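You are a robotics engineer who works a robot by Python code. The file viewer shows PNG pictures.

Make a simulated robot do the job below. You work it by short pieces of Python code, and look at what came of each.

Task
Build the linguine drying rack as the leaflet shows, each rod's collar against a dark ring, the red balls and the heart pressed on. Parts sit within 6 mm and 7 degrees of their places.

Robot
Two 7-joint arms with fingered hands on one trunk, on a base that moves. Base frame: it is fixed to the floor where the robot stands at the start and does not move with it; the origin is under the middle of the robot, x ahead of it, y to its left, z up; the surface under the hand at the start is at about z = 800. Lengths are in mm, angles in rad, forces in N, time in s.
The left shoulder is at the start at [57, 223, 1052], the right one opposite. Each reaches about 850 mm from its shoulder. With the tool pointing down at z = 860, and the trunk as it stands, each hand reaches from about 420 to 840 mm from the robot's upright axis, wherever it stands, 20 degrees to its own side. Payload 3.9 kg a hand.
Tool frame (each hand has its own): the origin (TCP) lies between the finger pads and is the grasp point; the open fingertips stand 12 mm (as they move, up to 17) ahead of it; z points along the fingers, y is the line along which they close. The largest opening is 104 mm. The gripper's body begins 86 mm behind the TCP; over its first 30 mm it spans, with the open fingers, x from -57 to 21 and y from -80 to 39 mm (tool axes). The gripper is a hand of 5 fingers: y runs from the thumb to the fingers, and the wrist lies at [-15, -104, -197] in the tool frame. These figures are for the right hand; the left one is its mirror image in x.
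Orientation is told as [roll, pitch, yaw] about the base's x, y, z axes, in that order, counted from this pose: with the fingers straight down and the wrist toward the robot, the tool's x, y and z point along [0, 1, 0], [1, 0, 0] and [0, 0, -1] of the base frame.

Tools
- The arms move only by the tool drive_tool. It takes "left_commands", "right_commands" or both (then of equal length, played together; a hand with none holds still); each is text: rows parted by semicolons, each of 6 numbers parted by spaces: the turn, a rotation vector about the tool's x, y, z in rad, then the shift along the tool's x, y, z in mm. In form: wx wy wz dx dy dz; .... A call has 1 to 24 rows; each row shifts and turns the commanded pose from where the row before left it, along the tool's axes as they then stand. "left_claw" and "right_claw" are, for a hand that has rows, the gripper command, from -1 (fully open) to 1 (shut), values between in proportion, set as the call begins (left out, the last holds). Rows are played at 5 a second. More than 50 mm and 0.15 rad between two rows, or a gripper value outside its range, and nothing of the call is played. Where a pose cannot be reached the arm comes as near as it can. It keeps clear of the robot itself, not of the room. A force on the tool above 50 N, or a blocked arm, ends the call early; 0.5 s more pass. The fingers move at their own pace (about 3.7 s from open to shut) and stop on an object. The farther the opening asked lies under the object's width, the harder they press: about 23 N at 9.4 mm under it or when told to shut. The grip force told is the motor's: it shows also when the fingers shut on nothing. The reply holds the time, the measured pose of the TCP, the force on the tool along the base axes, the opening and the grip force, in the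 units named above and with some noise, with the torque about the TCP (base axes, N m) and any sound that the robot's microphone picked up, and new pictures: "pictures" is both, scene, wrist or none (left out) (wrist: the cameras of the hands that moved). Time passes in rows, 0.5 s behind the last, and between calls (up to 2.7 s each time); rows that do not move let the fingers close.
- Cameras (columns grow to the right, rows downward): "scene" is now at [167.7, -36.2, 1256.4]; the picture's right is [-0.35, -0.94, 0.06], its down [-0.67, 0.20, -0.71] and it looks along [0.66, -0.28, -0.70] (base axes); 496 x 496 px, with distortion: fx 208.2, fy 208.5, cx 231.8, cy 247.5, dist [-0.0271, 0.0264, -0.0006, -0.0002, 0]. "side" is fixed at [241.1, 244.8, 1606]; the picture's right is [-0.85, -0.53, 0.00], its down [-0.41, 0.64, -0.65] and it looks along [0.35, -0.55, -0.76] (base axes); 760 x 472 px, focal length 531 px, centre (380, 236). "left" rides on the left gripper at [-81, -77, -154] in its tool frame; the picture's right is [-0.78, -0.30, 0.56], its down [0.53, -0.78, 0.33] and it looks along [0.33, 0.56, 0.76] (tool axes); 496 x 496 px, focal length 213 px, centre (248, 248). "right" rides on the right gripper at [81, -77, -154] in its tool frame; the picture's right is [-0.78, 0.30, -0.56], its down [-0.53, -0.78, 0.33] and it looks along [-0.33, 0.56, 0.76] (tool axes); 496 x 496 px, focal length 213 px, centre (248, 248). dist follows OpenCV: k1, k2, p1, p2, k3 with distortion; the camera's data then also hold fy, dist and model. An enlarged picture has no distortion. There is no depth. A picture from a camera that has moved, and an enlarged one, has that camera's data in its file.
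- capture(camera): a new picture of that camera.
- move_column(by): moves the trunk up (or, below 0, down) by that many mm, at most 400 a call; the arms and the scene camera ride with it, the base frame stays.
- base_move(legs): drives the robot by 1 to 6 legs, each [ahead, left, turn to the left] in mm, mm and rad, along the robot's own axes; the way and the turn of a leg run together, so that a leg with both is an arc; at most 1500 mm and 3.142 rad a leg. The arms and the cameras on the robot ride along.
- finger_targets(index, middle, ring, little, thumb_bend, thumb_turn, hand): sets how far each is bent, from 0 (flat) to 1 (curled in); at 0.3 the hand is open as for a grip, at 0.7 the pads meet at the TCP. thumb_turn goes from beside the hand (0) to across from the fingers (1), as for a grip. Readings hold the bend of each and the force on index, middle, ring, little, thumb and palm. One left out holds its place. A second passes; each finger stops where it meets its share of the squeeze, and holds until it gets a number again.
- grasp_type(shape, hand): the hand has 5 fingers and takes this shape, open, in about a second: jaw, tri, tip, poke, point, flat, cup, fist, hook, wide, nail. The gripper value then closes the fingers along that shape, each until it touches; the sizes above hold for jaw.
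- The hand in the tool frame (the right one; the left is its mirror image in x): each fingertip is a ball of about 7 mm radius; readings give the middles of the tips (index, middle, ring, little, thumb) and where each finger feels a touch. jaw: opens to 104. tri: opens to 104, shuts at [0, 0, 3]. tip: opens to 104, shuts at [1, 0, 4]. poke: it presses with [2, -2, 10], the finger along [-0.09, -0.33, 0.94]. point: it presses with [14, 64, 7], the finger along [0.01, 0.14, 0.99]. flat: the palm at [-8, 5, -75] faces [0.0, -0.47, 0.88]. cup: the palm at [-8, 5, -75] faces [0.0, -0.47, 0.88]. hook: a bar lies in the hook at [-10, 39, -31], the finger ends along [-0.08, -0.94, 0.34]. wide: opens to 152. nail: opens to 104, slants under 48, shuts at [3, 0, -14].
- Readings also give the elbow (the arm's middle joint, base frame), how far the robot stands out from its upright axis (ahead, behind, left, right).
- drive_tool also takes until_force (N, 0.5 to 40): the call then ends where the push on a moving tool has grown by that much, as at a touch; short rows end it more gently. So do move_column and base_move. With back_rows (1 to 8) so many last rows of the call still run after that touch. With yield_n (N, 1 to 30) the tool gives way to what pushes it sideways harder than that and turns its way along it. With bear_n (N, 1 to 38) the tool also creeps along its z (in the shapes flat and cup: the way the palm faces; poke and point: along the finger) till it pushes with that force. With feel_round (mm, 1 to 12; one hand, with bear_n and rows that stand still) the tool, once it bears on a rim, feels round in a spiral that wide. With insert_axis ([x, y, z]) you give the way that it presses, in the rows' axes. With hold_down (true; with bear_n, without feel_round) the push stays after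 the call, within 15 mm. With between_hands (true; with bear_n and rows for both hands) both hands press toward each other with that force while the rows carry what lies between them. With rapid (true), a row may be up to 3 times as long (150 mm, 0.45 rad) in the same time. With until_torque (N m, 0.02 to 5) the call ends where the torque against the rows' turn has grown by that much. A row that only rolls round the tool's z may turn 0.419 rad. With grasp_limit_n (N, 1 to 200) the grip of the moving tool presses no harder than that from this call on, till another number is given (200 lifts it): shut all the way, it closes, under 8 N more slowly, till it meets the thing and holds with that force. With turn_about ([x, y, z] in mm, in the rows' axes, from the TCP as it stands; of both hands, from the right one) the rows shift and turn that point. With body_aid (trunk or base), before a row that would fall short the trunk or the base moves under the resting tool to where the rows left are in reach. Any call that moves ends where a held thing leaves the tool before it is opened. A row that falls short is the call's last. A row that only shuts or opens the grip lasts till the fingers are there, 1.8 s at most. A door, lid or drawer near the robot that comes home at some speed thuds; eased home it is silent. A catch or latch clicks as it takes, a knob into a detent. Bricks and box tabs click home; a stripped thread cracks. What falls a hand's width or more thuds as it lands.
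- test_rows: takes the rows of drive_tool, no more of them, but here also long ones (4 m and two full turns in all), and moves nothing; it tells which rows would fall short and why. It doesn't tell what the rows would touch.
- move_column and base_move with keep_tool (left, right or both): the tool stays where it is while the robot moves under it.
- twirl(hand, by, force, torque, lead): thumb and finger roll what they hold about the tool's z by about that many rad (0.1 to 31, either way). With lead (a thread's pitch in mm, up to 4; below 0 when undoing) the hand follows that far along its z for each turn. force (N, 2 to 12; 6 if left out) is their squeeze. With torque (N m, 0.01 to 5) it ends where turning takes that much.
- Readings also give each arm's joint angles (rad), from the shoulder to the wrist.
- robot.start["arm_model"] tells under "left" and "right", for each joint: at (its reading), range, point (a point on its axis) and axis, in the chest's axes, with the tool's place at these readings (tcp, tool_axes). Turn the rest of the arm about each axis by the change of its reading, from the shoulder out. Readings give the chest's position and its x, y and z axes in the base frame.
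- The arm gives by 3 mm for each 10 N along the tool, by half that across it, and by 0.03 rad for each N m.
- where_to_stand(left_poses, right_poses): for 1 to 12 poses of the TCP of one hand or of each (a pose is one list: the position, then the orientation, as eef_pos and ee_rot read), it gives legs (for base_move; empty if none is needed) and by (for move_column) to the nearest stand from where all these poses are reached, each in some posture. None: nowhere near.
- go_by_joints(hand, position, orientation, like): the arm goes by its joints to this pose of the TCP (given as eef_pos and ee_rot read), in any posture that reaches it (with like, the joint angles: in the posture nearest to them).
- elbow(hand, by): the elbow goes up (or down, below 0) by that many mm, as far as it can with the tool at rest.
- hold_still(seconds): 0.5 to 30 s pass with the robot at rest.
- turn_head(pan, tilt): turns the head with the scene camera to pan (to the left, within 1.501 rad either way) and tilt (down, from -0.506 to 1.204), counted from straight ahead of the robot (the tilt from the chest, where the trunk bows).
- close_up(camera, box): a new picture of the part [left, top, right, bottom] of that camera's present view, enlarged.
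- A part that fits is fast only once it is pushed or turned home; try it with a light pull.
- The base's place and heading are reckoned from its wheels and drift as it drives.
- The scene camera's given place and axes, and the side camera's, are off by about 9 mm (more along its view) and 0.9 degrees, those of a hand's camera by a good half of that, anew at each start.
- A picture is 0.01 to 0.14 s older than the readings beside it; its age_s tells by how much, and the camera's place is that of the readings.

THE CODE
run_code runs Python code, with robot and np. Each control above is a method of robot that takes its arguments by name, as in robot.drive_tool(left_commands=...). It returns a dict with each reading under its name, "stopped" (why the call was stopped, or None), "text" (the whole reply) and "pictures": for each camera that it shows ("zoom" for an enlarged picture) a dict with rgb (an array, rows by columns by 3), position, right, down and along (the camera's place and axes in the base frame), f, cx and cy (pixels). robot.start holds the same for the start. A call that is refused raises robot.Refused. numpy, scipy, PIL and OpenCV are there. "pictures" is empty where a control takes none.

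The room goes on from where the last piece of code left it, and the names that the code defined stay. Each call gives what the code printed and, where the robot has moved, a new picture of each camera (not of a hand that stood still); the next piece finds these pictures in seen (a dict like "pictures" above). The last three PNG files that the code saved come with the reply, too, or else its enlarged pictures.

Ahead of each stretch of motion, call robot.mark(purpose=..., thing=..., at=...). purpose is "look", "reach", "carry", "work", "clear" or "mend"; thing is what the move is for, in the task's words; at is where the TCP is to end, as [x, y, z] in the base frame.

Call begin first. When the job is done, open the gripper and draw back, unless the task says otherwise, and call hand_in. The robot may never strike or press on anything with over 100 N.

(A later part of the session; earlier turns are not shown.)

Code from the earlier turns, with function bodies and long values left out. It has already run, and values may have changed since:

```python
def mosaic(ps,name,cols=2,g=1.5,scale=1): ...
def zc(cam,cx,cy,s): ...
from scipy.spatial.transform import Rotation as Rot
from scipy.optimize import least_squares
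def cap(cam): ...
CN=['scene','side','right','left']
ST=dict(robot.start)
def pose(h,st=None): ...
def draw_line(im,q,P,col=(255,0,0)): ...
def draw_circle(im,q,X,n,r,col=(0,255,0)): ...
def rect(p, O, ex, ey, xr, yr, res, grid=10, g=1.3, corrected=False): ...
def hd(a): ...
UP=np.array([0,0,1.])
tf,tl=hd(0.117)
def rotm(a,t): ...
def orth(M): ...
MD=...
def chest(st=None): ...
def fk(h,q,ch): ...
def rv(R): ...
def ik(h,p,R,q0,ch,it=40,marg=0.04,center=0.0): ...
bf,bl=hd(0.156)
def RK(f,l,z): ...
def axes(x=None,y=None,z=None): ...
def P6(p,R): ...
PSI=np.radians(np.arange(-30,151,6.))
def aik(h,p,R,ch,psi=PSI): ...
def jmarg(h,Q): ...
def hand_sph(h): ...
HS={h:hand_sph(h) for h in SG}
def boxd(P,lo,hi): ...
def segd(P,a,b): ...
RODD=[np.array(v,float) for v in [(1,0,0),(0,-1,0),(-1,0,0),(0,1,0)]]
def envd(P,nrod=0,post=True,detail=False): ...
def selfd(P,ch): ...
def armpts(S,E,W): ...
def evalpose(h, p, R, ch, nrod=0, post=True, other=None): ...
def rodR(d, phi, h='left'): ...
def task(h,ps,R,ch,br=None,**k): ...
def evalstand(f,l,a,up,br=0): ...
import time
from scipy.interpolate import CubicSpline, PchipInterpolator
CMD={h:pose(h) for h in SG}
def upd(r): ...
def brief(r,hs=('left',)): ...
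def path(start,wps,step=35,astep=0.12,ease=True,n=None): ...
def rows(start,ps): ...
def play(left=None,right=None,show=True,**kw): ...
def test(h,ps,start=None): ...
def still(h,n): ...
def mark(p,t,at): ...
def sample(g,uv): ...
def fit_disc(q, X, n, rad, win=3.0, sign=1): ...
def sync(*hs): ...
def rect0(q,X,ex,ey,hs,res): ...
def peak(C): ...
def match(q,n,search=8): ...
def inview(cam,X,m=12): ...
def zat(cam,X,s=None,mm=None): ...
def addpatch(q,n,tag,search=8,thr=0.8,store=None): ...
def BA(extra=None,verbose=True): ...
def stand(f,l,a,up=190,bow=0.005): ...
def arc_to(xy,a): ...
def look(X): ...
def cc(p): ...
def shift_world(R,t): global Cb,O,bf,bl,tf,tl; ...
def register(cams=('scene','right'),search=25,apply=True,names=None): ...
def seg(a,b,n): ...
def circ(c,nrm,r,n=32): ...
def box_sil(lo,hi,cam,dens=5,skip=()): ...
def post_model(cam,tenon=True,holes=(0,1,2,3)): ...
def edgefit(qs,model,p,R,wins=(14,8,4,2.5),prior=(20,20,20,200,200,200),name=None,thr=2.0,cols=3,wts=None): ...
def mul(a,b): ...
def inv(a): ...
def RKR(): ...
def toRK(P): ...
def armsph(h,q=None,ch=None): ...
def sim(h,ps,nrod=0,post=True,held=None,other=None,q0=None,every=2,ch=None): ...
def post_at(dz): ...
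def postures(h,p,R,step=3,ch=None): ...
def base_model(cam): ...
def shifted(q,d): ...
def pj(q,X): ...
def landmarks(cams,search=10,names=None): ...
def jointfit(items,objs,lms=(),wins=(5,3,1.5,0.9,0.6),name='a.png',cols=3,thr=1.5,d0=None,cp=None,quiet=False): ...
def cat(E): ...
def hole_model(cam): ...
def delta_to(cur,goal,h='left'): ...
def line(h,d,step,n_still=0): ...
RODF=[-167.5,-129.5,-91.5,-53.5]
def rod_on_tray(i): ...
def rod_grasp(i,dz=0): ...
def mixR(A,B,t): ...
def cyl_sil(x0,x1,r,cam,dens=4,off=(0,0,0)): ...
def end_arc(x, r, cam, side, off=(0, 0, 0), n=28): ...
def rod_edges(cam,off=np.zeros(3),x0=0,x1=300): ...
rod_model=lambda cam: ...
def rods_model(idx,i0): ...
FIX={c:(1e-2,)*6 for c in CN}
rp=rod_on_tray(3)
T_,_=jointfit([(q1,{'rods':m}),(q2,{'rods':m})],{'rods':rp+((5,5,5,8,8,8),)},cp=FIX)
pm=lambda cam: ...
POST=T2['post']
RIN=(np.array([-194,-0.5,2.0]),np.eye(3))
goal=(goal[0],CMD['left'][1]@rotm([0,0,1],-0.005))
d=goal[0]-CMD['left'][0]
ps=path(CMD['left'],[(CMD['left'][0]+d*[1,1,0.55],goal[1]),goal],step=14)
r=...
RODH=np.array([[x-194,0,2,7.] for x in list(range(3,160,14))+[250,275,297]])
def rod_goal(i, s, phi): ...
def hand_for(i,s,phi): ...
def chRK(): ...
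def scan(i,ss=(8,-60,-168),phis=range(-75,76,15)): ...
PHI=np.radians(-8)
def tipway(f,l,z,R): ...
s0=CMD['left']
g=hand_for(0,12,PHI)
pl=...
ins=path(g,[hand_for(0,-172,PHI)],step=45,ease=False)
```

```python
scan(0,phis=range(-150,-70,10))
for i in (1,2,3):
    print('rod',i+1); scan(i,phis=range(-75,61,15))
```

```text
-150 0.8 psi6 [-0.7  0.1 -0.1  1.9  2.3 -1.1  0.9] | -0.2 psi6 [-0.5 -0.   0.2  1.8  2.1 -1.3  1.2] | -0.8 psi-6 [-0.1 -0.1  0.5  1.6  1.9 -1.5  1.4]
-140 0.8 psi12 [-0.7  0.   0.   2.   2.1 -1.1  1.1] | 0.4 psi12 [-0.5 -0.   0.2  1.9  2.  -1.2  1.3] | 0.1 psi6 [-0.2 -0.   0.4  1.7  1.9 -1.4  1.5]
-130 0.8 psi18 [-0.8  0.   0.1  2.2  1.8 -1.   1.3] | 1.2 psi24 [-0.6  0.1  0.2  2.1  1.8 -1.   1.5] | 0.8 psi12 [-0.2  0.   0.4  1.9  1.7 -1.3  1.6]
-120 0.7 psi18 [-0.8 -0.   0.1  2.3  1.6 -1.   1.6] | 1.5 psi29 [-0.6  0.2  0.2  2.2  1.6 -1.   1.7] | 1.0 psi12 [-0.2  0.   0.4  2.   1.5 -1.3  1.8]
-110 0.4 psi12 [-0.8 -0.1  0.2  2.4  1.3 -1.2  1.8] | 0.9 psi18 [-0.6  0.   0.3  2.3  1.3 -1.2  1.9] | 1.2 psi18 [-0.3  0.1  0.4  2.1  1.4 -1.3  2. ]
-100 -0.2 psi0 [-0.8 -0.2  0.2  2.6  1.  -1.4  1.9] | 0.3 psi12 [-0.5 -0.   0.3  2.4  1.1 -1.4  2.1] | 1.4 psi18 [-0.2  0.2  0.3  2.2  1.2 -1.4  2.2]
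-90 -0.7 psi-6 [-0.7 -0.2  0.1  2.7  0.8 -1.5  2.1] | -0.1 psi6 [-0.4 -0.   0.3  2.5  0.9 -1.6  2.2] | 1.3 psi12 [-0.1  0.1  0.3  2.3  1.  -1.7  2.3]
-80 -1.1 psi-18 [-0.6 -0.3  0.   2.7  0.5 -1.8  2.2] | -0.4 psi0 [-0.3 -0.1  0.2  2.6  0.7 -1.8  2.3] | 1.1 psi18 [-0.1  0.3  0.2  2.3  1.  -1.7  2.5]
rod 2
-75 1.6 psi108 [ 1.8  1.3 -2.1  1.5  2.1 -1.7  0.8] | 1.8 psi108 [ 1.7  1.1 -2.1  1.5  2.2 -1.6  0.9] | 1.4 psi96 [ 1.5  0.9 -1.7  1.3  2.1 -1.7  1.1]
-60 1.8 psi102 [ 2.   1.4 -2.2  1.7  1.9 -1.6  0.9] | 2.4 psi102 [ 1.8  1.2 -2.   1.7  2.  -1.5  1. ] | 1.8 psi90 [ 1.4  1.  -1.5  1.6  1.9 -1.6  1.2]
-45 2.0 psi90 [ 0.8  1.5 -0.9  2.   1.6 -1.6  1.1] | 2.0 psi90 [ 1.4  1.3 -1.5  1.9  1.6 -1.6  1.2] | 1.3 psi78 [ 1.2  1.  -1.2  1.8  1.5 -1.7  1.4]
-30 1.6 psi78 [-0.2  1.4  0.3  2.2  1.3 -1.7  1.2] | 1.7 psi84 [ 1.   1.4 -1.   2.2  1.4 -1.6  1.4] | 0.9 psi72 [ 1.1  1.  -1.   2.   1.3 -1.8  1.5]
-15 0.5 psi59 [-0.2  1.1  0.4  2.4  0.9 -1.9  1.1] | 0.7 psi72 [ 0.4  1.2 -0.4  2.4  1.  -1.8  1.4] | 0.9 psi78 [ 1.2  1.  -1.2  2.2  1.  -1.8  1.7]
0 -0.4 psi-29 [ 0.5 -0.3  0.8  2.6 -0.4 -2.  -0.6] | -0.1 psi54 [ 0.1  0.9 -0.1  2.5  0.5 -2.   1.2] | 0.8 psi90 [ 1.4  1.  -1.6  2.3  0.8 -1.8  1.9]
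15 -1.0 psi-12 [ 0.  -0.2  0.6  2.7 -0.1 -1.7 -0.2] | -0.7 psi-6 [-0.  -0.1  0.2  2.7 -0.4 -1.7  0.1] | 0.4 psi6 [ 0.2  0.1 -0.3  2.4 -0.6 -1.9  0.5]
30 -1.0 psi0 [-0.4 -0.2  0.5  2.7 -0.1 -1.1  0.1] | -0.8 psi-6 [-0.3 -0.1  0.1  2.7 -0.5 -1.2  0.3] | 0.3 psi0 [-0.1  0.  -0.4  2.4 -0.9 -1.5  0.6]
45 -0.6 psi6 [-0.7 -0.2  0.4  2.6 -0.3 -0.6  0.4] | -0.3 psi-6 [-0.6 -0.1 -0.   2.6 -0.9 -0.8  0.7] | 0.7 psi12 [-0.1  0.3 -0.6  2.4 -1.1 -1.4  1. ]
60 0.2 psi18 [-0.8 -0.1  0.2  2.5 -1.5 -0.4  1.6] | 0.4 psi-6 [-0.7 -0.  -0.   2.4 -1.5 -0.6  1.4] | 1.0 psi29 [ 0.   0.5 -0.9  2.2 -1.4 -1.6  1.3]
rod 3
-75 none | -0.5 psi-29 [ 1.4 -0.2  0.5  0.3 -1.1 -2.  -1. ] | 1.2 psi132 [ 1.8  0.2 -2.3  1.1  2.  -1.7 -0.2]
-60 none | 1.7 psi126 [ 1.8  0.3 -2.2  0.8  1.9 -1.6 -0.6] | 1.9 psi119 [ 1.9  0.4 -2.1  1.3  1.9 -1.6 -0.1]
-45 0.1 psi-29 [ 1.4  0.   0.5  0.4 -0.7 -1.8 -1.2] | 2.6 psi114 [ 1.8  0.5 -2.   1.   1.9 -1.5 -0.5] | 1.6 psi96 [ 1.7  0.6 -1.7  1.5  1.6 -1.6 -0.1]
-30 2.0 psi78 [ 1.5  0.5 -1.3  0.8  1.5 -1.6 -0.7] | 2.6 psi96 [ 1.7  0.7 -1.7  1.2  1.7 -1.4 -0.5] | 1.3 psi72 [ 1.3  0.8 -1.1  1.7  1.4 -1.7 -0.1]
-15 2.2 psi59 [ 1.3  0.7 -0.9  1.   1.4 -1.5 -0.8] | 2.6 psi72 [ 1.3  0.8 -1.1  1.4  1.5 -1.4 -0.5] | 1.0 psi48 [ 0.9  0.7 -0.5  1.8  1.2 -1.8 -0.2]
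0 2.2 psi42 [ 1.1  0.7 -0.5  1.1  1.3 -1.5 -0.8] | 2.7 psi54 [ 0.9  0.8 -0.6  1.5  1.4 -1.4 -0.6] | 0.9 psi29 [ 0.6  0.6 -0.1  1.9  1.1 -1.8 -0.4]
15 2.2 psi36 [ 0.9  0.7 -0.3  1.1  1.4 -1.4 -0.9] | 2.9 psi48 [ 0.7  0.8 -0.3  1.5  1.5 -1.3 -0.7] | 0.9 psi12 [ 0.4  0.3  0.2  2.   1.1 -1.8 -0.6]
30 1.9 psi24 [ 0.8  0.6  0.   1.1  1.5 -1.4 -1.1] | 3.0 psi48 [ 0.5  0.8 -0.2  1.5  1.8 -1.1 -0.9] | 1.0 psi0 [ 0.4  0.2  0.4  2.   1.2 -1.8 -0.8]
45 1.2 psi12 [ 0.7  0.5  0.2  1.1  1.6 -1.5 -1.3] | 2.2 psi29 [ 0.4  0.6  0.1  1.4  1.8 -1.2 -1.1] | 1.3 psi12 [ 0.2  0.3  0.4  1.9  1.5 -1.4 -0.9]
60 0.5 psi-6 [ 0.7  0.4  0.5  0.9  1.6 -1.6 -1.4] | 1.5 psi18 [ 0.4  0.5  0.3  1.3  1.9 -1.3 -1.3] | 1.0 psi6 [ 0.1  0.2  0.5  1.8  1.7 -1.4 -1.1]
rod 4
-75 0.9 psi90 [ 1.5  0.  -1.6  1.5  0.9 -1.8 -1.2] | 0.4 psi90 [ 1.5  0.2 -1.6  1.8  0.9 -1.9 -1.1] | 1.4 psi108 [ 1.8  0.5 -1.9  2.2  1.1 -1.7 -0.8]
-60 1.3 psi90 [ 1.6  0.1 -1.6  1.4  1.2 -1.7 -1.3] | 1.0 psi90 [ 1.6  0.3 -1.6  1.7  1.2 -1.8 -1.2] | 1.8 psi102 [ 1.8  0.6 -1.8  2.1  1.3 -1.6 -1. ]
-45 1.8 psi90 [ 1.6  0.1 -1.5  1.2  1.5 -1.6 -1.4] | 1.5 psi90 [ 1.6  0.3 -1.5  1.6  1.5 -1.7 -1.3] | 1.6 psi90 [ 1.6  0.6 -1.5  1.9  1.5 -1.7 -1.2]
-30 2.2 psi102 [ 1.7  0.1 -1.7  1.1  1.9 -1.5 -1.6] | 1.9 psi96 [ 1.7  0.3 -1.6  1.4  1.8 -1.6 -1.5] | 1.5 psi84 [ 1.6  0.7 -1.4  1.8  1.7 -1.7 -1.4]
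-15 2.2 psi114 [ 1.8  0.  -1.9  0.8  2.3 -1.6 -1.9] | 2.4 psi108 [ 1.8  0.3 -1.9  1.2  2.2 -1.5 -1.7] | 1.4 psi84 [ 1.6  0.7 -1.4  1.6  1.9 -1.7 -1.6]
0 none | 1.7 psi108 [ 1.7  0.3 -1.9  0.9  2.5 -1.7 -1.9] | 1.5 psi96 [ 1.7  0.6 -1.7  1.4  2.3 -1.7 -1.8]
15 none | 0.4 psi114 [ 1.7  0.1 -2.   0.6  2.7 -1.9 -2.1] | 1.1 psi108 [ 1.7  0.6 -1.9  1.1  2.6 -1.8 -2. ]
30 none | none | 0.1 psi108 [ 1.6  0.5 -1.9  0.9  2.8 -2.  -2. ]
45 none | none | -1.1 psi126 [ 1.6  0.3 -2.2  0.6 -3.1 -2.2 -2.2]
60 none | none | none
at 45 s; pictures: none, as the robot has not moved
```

```python
PHI=np.radians(-120)
def best_q(h,g,psi,br=0):
    return aik(h,g[0],g[1],chest(),np.radians([psi]))[0][br,0]
def jways(h,qa,qb,ts): return [fk(h,qa+(qb-qa)*t,chest())[:2] for t in ts]
g=hand_for(0,12,PHI); up=(s0[0]+UP*50,s0[1]); qa=ik('left',*up,ST['left_joint angles'],chest())[0]; qb=best_q('left',g,24); print(qa,qb)
W=jways('left',qa,qb,(0.35,0.7)); print([toRK(mul(w,RIN)[0]) for w in W])
pl=path(s0,[up]+W+[g],step=34,astep=0.12)
ins=path(g,[hand_for(0,-170,PHI)],step=45,ease=False)
ql=sim('left',pl+ins,held=RODH,every=2); print(len(pl)); test('left',pl[1::2]+[pl[-1]]+ins)
```

```text
[-0.864  0.701  0.773  2.074  0.682 -1.007  0.506] [-0.834  0.095  0.059  2.312  1.598 -0.931  1.545]
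[array([ -3.767,  83.349, 930.24 ]), array([-13.848,  35.54 , 975.335])]
0 [ 58. 388. 847.] [-0.81  0.66  0.69  2.01  0.62 -0.95  0.47] m0.34  [(0, 'tray', 10), (34, 'table', 10), (62, 'valve', 38)]
2 [ 40. 367. 871.] [-0.8   0.63  0.76  2.09  0.73 -1.07  0.5 ] m0.35  [(15, 'tray', 38), (50, 'table', 38), (83, 'valve', 38)]
4 [ -2. 319. 850.] [-0.75  0.51  0.71  2.14  0.79 -1.14  0.57] m0.37  [(-22, 'tray', 38), (12, 'table', 38), (51, 'heart', 14)]
6 [-40. 274. 835.] [-0.72  0.39  0.66  2.16  0.86 -1.18  0.64] m0.35  [(-24, 'tray', 8), (-18, 'table', 38), (13, 'heart', 14)]
8 [-72. 234. 828.] [-0.71  0.28  0.63  2.16  0.95 -1.2   0.7 ] m0.36  [(-29, 'tray', 13), (-24, 'table', 37), (-3, 'heart', 36)]
10 [-99. 198. 831.] [-0.7   0.2   0.6   2.16  1.05 -1.23  0.77] m0.35  [(-29, 'tray', 12), (-25, 'table', 37), (-16, 'heart', 17)]
12 [-129.  157.  844.] [-0.7   0.1   0.56  2.19  1.12 -1.27  0.88] m0.33  [(-15, 'tray', 12), (-1, 'table', 13), (2, 'heart', 17)]
14 [-158.  115.  864.] [-0.71  0.01  0.5   2.23  1.18 -1.29  1.02] m0.29  [(8, 'tray', 17), (9, 'table', 13), (23, 'post', 24)]
16 [-180.   79.  886.] [-0.73 -0.05  0.44  2.24  1.25 -1.3   1.15] m0.27  [(10, 'post', 24), (24, 'self', 1), (33, 'tray', 16)]
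18 [-197.   49.  912.] [-0.74 -0.1   0.37  2.26  1.33 -1.3   1.28] m0.26  [(0, 'post', 24), (13, 'self', 1), (31, 'other', 24)]
20 [-211.   23.  944.] [-0.77 -0.14  0.29  2.28  1.41 -1.27  1.41] m0.23  [(0, 'post', 24), (4, 'self', 1), (30, 'other', 24)]
22 [-220.    4.  973.] [-0.8  -0.16  0.21  2.31  1.48 -1.22  1.52] m0.21  [(0, 'self', 1), (6, 'post', 24), (33, 'other', 24)]
24 [-185.    1.  979.] [-0.7  -0.07  0.22  2.27  1.52 -1.18  1.63] m0.24  [(-17, 'post', 24), (15, 'self', 1), (26, 'other', 24)]
26 [-112.    1.  979.] [-0.49  0.07  0.28  2.15  1.57 -1.18  1.75] m0.36  [(-17, 'post', 30), (26, 'other', 29), (46, 'self', 1)]
28 [-40.   1. 978.] [-0.29  0.18  0.31  1.98  1.63 -1.19  1.8 ] m0.54  [(-20, 'post', 35), (-1, 'other', 11), (59, 'heart', 5)]
24
every row is in reach
at 45 s; pictures: scene, side
```

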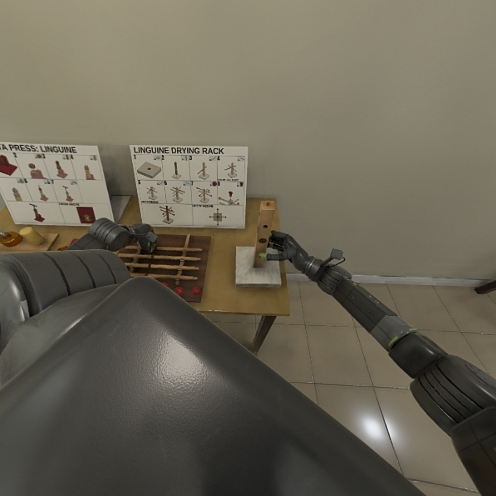

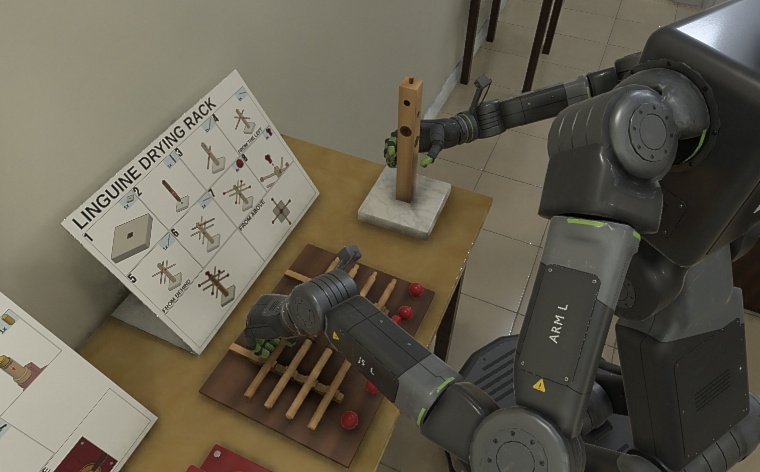

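```python
def fkN(h,Q,ch):
    m=MD[h]; n=len(Q); R=np.tile(ch[1],(n,1,1)); t=np.tile(ch[0],(n,1)); P=[]
    for i in range(7):
        p=R@m['pt'][i]+t; a=R@m['ax'][i]; P.append(p); M=Rot.from_rotvec(a*(Q[:,i:i+1]-m['at'][i])).as_matrix(); R=M@R; t=np.einsum('nij,nj->ni',M,t-p)+p
    return R@m['tcp']+t,R@m['R'],np.stack(P,1)
def plan(h,a,b,qa,qb,held=None,nrod=0,clear=35,other=None,N=9,init=None,jm=0.28,ch=None,extra_obs=None):
    ch=ch or chest(); other=armsph('left' if h=='right' else 'right') if other is None else other
    if extra_obs is not None: other=np.r_[other,extra_obs]
    H=HS[h] if held is None else np.r_[HS[h],held]; rad=np.r_[[55,52,58,45,40,40],H[:,3]]
    qa=ik(h,*a,qa,ch)[0]; qb=ik(h,*b,qb,ch)[0]; tk=np.linspace(0,1,N); ts=np.linspace(0,1,33); B=CubicSpline(tk,np.eye(N),bc_type='natural')(ts)
    def clr(Q):
        x,R,P=fkN(h,Q,ch); S,E,W=P[:,1:2],P[:,3:4],P[:,5:6]
        A=np.concatenate([S+np.array([.35,.7,1])[:,None]*(E-S),E+np.array([.25,.5,.75])[:,None]*(W-E),x[:,None]+np.einsum('nij,kj->nki',R,H[:,:3])],1)
        d1=envd(toRK(A),nrod)-rad; d2=(np.linalg.norm(A[:,:,None]-other[:,:3],axis=-1)-other[:,3]).min(2)-rad; d3=selfd(A,ch)-rad; d3[:,0]=99
        return x,R,np.minimum(np.minimum(d1,d2),d3)
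    c0=clr(np.array([qa,qb]))[2]; need=np.minimum(clear,np.minimum(c0[0]+250*ts[:,None],c0[1]+250*(1-ts[:,None])))
    rng=MD[h]['rng']; jl=lambda Q:np.minimum(Q-rng[:,0],rng[:,1]-Q); jn=np.minimum(jm,np.minimum(jl(qa)+ts[:,None],jl(qb)+1-ts[:,None]))
    def res(v):
        Q=B@np.r_[qa,v,qb].reshape(N,7); x,R,c=clr(Q)
        return np.concatenate([np.diff(Q,axis=0).ravel()*3,np.diff(x,axis=0).ravel()/40,np.diff(R,axis=0).ravel()*4,np.sqrt((np.maximum(need-c,0)**2).sum(1)+1e-6)/4,np.maximum(jn-jl(Q),0).ravel()*15])
    K=np.array([qa]+list(init or [])+[qb]); Q0=np.stack([np.interp(tk,np.linspace(0,1,len(K)),K[:,i]) for i in range(7)],1)
    s=least_squares(res,Q0[1:-1].ravel(),max_nfev=40); Q=B@np.r_[qa,s.x,qb].reshape(N,7); x,R,c=clr(Q)
    print('plan cost %.1f, lack of room %.1f, joint margin %.2f, length %.0f'%(s.cost,(need-c).max(),jl(Q).min(),np.linalg.norm(np.diff(x,axis=0),axis=1).sum()))
    return [(x[i],R[i]) for i in range(4,32,4)]+[b],Q
PHI=np.radians(-115); g=hand_for(0,12,PHI)
gr=(CMD['right'][0]-UP*22,CMD['right'][1]); qr=ik('right',*gr,ST['right_joint angles'],chest())[0]; oth=armsph('right',qr)
t0=time.time(); W,Q=plan('left',up,g,qa,best_q('left',g,28),RODH,other=oth); print(time.time()-t0)
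pl=path(s0,[up]+W,step=34,astep=0.125); ins=path(g,[hand_for(0,-170,PHI)],step=45,ease=False)
ql=sim('left',pl+ins,held=RODH,every=2,other=oth); print(len(pl)); test('left',pl[1::2]+[pl[-1]]+ins)
```

```text
plan cost 9.4, lack of room 1.1, joint margin 0.13, length 550
4.1572105884552
0 [ 58. 388. 847.] [-0.81  0.66  0.69  2.01  0.62 -0.95  0.48] m0.35  [(0, 'tray', 10), (34, 'table', 10), (62, 'valve', 38)]
2 [ 55. 366. 900.] [-0.84  0.66  0.83  2.1   0.84 -1.02  0.4 ] m0.32  [(43, 'tray', 38), (78, 'table', 38), (85, 'valve', 38)]
4 [ 47. 314. 917.] [-0.79  0.62  0.84  2.11  1.1  -0.98  0.27] m0.37  [(38, 'tray', 38), (73, 'table', 38), (99, 'self', 0)]
6 [ 35. 264. 935.] [-0.71  0.57  0.82  2.1   1.33 -0.98  0.17] m0.41  [(35, 'tray', 38), (70, 'table', 38), (85, 'post', 24)]
8 [ 13. 206. 955.] [-0.63  0.51  0.76  2.13  1.44 -1.02  0.24] m0.38  [(36, 'tray', 38), (56, 'post', 24), (71, 'table', 38)]
10 [-20. 156. 965.] [-0.59  0.44  0.67  2.18  1.49 -1.04  0.38] m0.33  [(33, 'tray', 38), (41, 'post', 24), (68, 'table', 38)]
12 [-61. 124. 967.] [-0.61  0.36  0.6   2.23  1.51 -1.07  0.54] m0.28  [(38, 'tray', 38), (39, 'post', 25), (64, 'table', 38)]
14 [-107.   99.  953.] [-0.65  0.26  0.51  2.23  1.55 -1.09  0.62] m0.28  [(35, 'post', 24), (51, 'table', 38), (59, 'tray', 38)]
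16 [-149.   79.  947.] [-0.71  0.17  0.43  2.24  1.59 -1.1   0.7 ] m0.28  [(35, 'post', 24), (55, 'tray', 17), (62, 'table', 38)]
18 [-188.   53.  947.] [-0.75  0.11  0.32  2.24  1.59 -1.12  0.84] m0.28  [(35, 'post', 24), (58, 'self', 38), (68, 'heart', 21)]
20 [-222.   17.  954.] [-0.74  0.09  0.18  2.25  1.54 -1.12  1.04] m0.26  [(39, 'self', 38), (42, 'post', 24), (79, 'heart', 21)]
22 [-224.    7.  963.] [-0.76  0.07  0.14  2.27  1.53 -1.1   1.28] m0.24  [(22, 'post', 24), (36, 'self', 38), (91, 'heart', 21)]
24 [-223.    2.  973.] [-0.82  0.04  0.11  2.34  1.46 -1.04  1.54] m0.17  [(10, 'post', 24), (31, 'self', 19), (70, 'other', 25)]
26 [-222.    1.  979.] [-0.84  0.03  0.09  2.38  1.43 -1.01  1.67] m0.13  [(7, 'post', 24), (25, 'self', 19), (57, 'other', 24)]
28 [-149.    1.  979.] [-0.62  0.15  0.18  2.28  1.49 -1.04  1.83] m0.23  [(-22, 'post', 27), (50, 'other', 26), (63, 'self', 1)]
30 [-76.   1. 979.] [-0.42  0.25  0.23  2.13  1.55 -1.08  1.9 ] m0.39  [(-19, 'post', 32), (41, 'other', 11), (77, 'base', 16)]
31 [-40.   1. 978.] [-0.32  0.3   0.25  2.03  1.59 -1.11  1.91] m0.48  [(-20, 'post', 35), (15, 'other', 11), (75, 'heart', 5)]
27
every row is in reach
at 45 s; pictures: scene, side
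```

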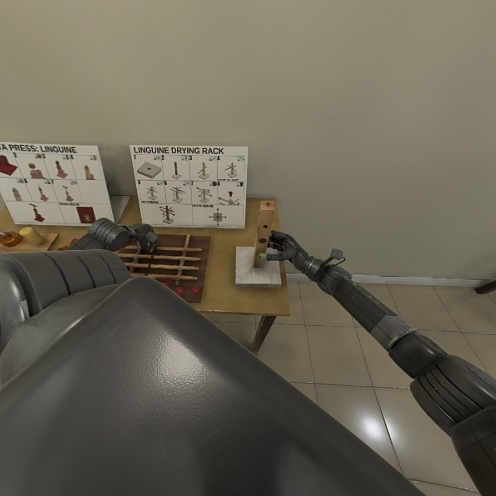

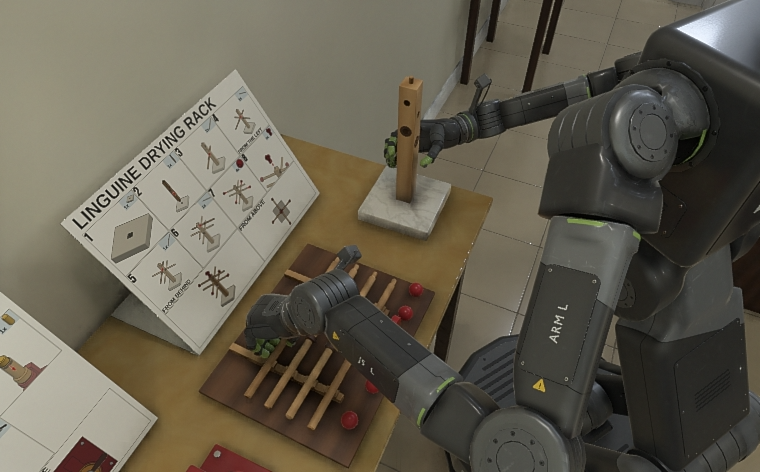

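```python
sync('left'); s0=CMD['left']; up=(s0[0]+UP*45,s0[1])
pl=path(s0,[up]+W,step=36,astep=0.135); print(len(pl))
mark('carry','rod 1',hand_for(0,-168,PHI)[0])
r=play(left=pl+[pl[-1]],right=path(CMD['right'],[gr],step=6))
```

```text
25
t 48.5 stopped: stopped in row 2 (left hand): the held thing left the tool; the commanded pose is now the measured one {"left joints allow a turn about the tool's z of": [3.491, -3.142], "right joints allow a turn about the tool's z of": [0.698, -0.349], 'heard': 'thud', 'stopped in row 2 (left hand)': 'the held thing left the tool; the commanded pose is now the measured one'}
  left pos [ 469.1 -379.   950.3] rpy [-1.493  0.498 -0.241] err [ 74.6 100.1 -28.8] [ 0.393 -1.092 -0.19 ] F [0.2, 0.4, 0.3] T [0.01, -0.02, 0.01] w 0.0 gf 8.9 ff [0.0, 0.0, 0.0, 0.0, 0.0, 0.0]
    q [-0.773, 0.361, 0.405, 2.244, 1.665, -0.911, 0.644] elbow [143.9, -62.0, 1020.1] chest [136.5, -441.5, 1250.7]
  right pos [ 614.1 -447.2  909.3] rpy [ 1.569 -0.001  0.162] err [0.2 0.9 1.3] [-0.002 -0.001  0.002] F [-0.1, -0.3, -0.3] T [0.0, 0.03, -0.02] w 51.3 gf 0.1 ff [0.0, 0.1, 0.0, 0.0, 0.0, 0.0]
    q [0.833, 0.059, -1.484, 0.867, -0.098, 0.742, 2.473] elbow [293.2, -766.5, 1028.1] chest [136.5, -441.5, 1250.7]
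at 49 s; pictures: scene, right, left, side
```

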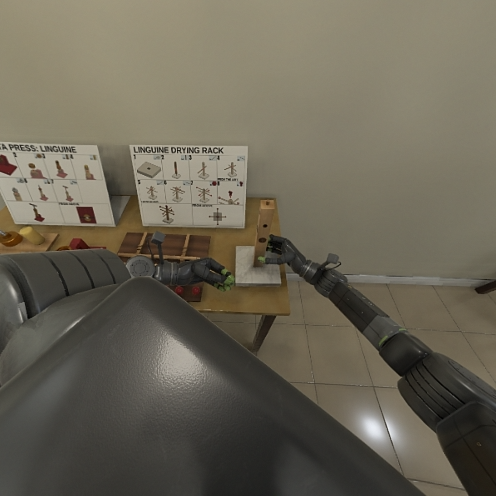

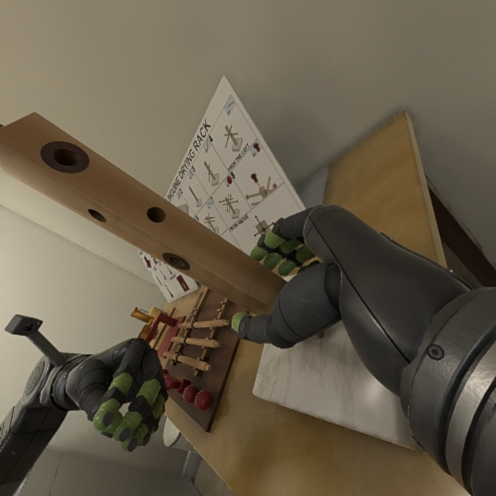

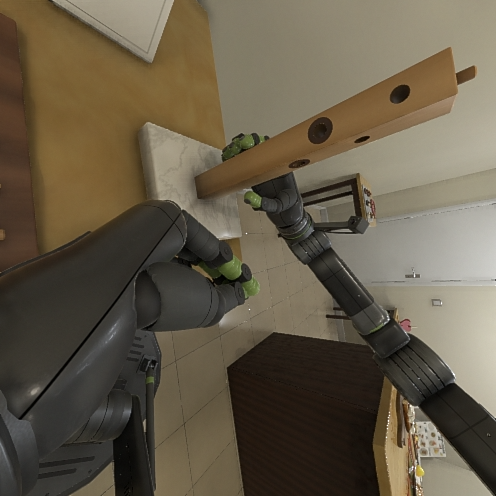

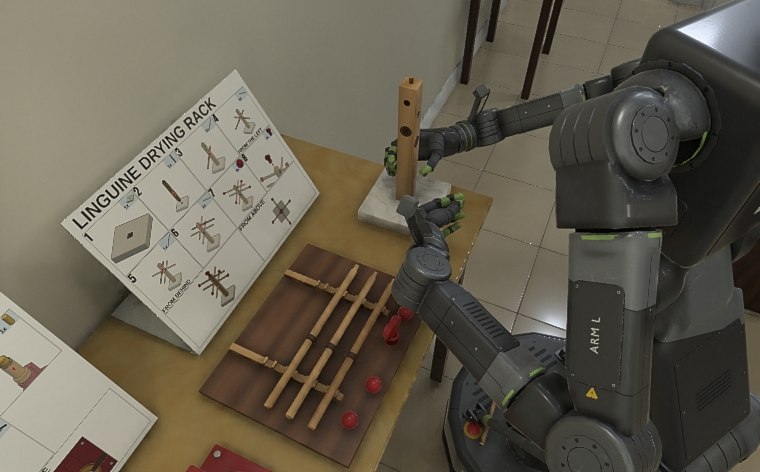

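```python
for c in CN: cap(c)
q1=zc('side',490,410,120); q2=zc('left',110,410,170); q3=zc('right',125,400,130); q4=zc('side',340,355,240)
mosaic([q1,q2,q4,q3],'a.png',g=1.6)
print(r['text'])
```

```text
clock: 48.5
left_eef_pos: [469.1, -379.0, 950.3]
left_ee_rot: [-1.493, 0.498, -0.241]
left_force: [0.2, 0.4, 0.3]
left_torque: [0.01, -0.02, 0.01]
left_grip_width: 0.0
left_grip_force: 8.9
left_shape: jaw
left_bend: [0.71, 0.69, 0.71, 0.71, 0.7, 1.0]
left_finger forces: [0.0, 0.0, 0.0, 0.0, 0.0, 0.0]
left_fingertips: [[-5.7, 1.4, 3.4], [10.4, 6.9, 4.9], [27.4, 2.5, -0.8], [41.9, 4.8, -12.1], [3.1, 1.3, 1.2]]
left_joint angles: [-0.773, 0.361, 0.405, 2.244, 1.665, -0.911, 0.644]
left_elbow: [143.9, -62.0, 1020.1]
right_eef_pos: [614.1, -447.2, 909.3]
right_ee_rot: [1.569, -0.001, 0.162]
right_force: [-0.1, -0.3, -0.3]
right_torque: [0.0, 0.03, -0.02]
right_grip_width: 51.3
right_grip_force: 0.1
right_shape: jaw
right_bend: [0.5, 0.5, 0.5, 0.5, 0.5, 1.0]
right_finger forces: [0.0, 0.1, 0.0, 0.0, 0.0, 0.0]
right_fingertips: [[5.6, 33.9, 4.7], [-11.5, 33.2, 3.6], [-27.5, 33.9, -0.1], [-43.4, 35.9, -11.9], [-0.2, -33.5, 3.0]]
right_joint angles: [0.833, 0.059, -1.484, 0.867, -0.098, 0.742, 2.473]
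right_elbow: [293.2, -766.5, 1028.1]
left joints allow a turn about the tool's z of: [3.491, -3.142]
right joints allow a turn about the tool's z of: [0.698, -0.349]
trunk travel left (down, up): [-365.0, 27.0]
robot x, y, heading: [163.3, -453.8, -0.449]
stands out: [487.0, 324.0, 440.0, 292.0]
chest position: [136.5, -441.5, 1250.7]
chest axes: [[0.8991, -0.4378, -0.0025], [0.4378, 0.8991, -0.0009], [0.0027, -0.0003, 1.0]]
head pan, tilt: [0.648, 0.932]
heard: thud
stopped in row 2 (left hand): the held thing left the tool; the commanded pose is now the measured one
at 49 s; pictures: a.png
```

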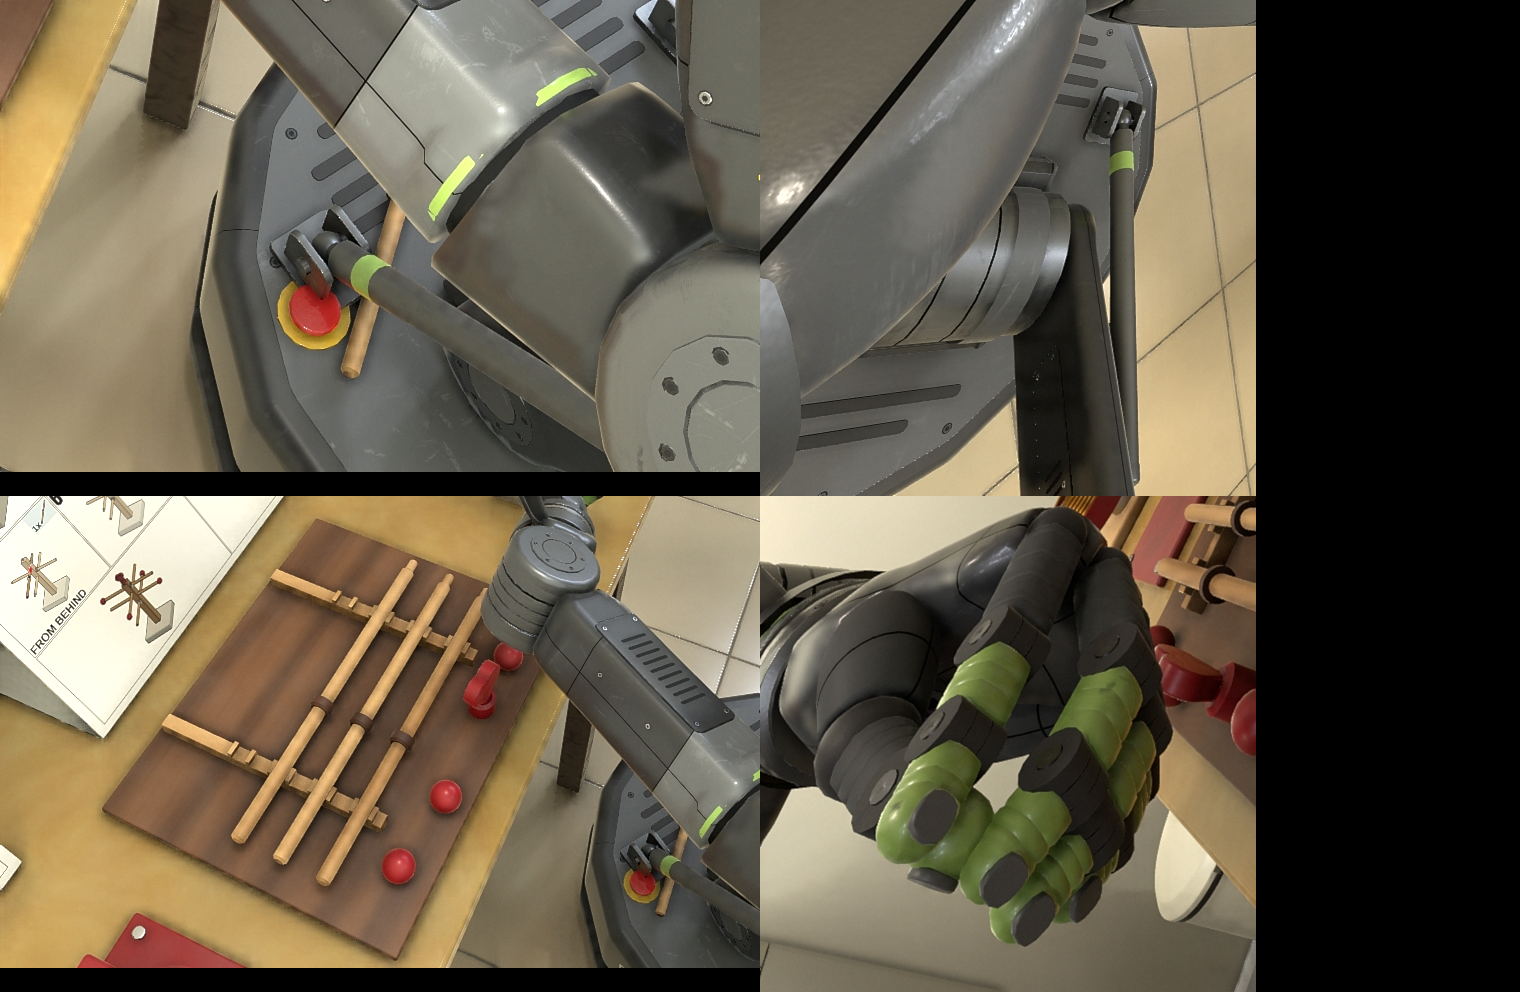

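```python
TRAYOFF=(T_['rods'][0]+T_['rods'][1]@[194,0,0]-rp[0]-tl*194)
def rod_grasp(i,dz=0):
    p,R=rod_on_tray(i); return p+TRAYOFF+tl*194+UP*(2+dz),R
sync('left'); s0=CMD['left']; g=rod_grasp(2,40)
W,Q=plan('left',s0,g,ST['left_joint angles'],best_q('left',g,70),clear=40)
pl=path(s0,W,step=36,astep=0.135); ql=sim('left',pl,every=3)
if test('left',pl):
    mark('reach','rod 1',rod_grasp(2)[0]); r=play(left=pl+[pl[-1]],left_claw=0.55)
```

```text
plan cost 2.6, lack of room 0.3, joint margin 0.26, length 356
0 [-123.  101.  944.] [-0.77  0.38  0.43  2.24  1.63 -0.93  0.64] m0.28  [(59, 'tray', 17), (68, 'heart', 19), (83, 'base', 13)]
3 [-82. 171. 921.] [-0.83  0.48  0.62  2.23  1.46 -0.98  0.61] m0.28  [(43, 'tray', 9), (53, 'heart', 17), (78, 'table', 9)]
6 [-43. 243. 905.] [-0.86  0.52  0.76  2.23  1.23 -1.05  0.57] m0.28  [(41, 'tray', 9), (53, 'heart', 10), (76, 'table', 9)]
9 [ -6. 317. 896.] [-0.85  0.53  0.83  2.22  0.96 -1.1   0.48] m0.29  [(41, 'tray', 8), (67, 'heart', 10), (76, 'table', 8)]
12 [ 22. 383. 877.] [-0.81  0.51  0.83  2.16  0.69 -1.08  0.34] m0.34  [(28, 'tray', 10), (63, 'table', 10), (95, 'heart', 14)]
13 [ 23. 390. 870.] [-0.8   0.49  0.82  2.14  0.66 -1.07  0.31] m0.36  [(21, 'tray', 10), (56, 'table', 10), (97, 'heart', 14)]
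every row is in reach
t 52.4 stopped: None {"left joints allow a turn about the tool's z of": [3.665, -4.363]}
  left pos [575.  -55.  870.1] rpy [-0.003  0.003  0.123] err [0.6 0.9 0.3] [-0.003  0.003  0.002] F [-0.4, 0.4, 0.4] T [-0.01, 0.01, 0.03] w 22.0 gf 0.0 ff [0.1, 0.1, 0.0, 0.1, 0.0, 0.0]
    q [-0.841, 0.525, 0.817, 2.136, 0.675, -1.042, 0.36] elbow [170.2, -14.0, 1057.9] chest [136.8, -440.7, 1249.5]
at 52 s; pictures: scene, left, side
```

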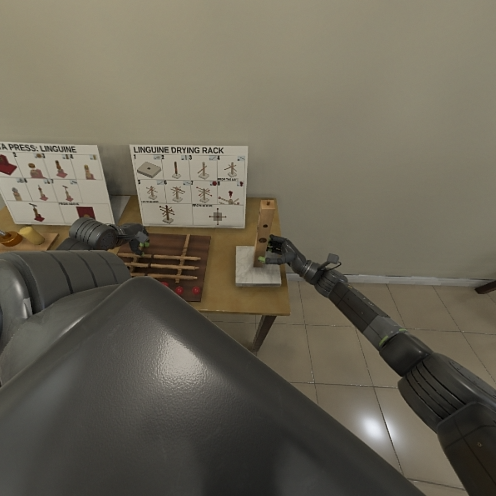

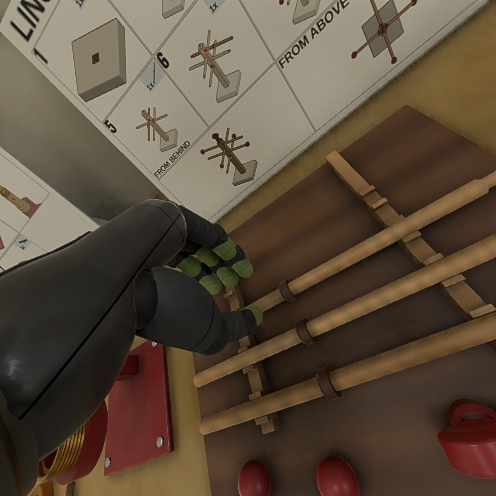

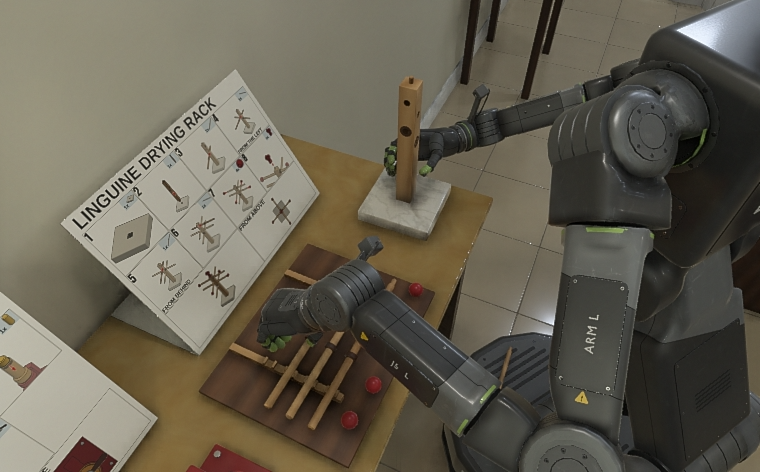

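```python
qtail=q1; qtail['cam']='side'
for c in CN: cap(c)
qtip=zc('side',505,370,80); qtip['cam']='side'
def measure_tray(i,idx):
    rp=rod_on_tray(i); rp=(rp[0]+TRAYOFF,rp[1]); m=rods_model(idx,i)
    qa=zat('left',rp[0]+tl*150+tf*(np.mean([RODF[k] for k in idx])-RODF[i]),200); qb=zat('left',rp[0]+tl*40,140)
    T,_=jointfit([(qa,{'rods':m}),(qb,{'rods':m})],{'rods':rp+((5,5,3,3,8,8),)},cp=FIX,name='c.png')
    x=mul(inv(pose('left')),T['rods']); print('in hand frame',x[0]+x[1]@[194,0,0],rv(x[1])); return T['rods']
TR=measure_tray(2,[0,1,2])
mosaic([qtip,zat('side',pose('left')[0]+UP*25,80),zat('right',pose('left')[0]+UP*25,60),zat('scene',pose('right')[0]-bl*25,50)],'a.png',g=1.6)
```

```text
rods [ 1.   -0.38 -0.    2.87 -0.83 -1.28] sd [0.09 0.08 0.27 2.46 1.91 0.48]
{'left': [0.0, -0.0, -0.0, 0.0, -0.0, -0.0]}
in hand frame [ 0.279 -1.212 42.457] [-0.     0.002  0.001]
at 52 s; pictures: c.png, a.png
```

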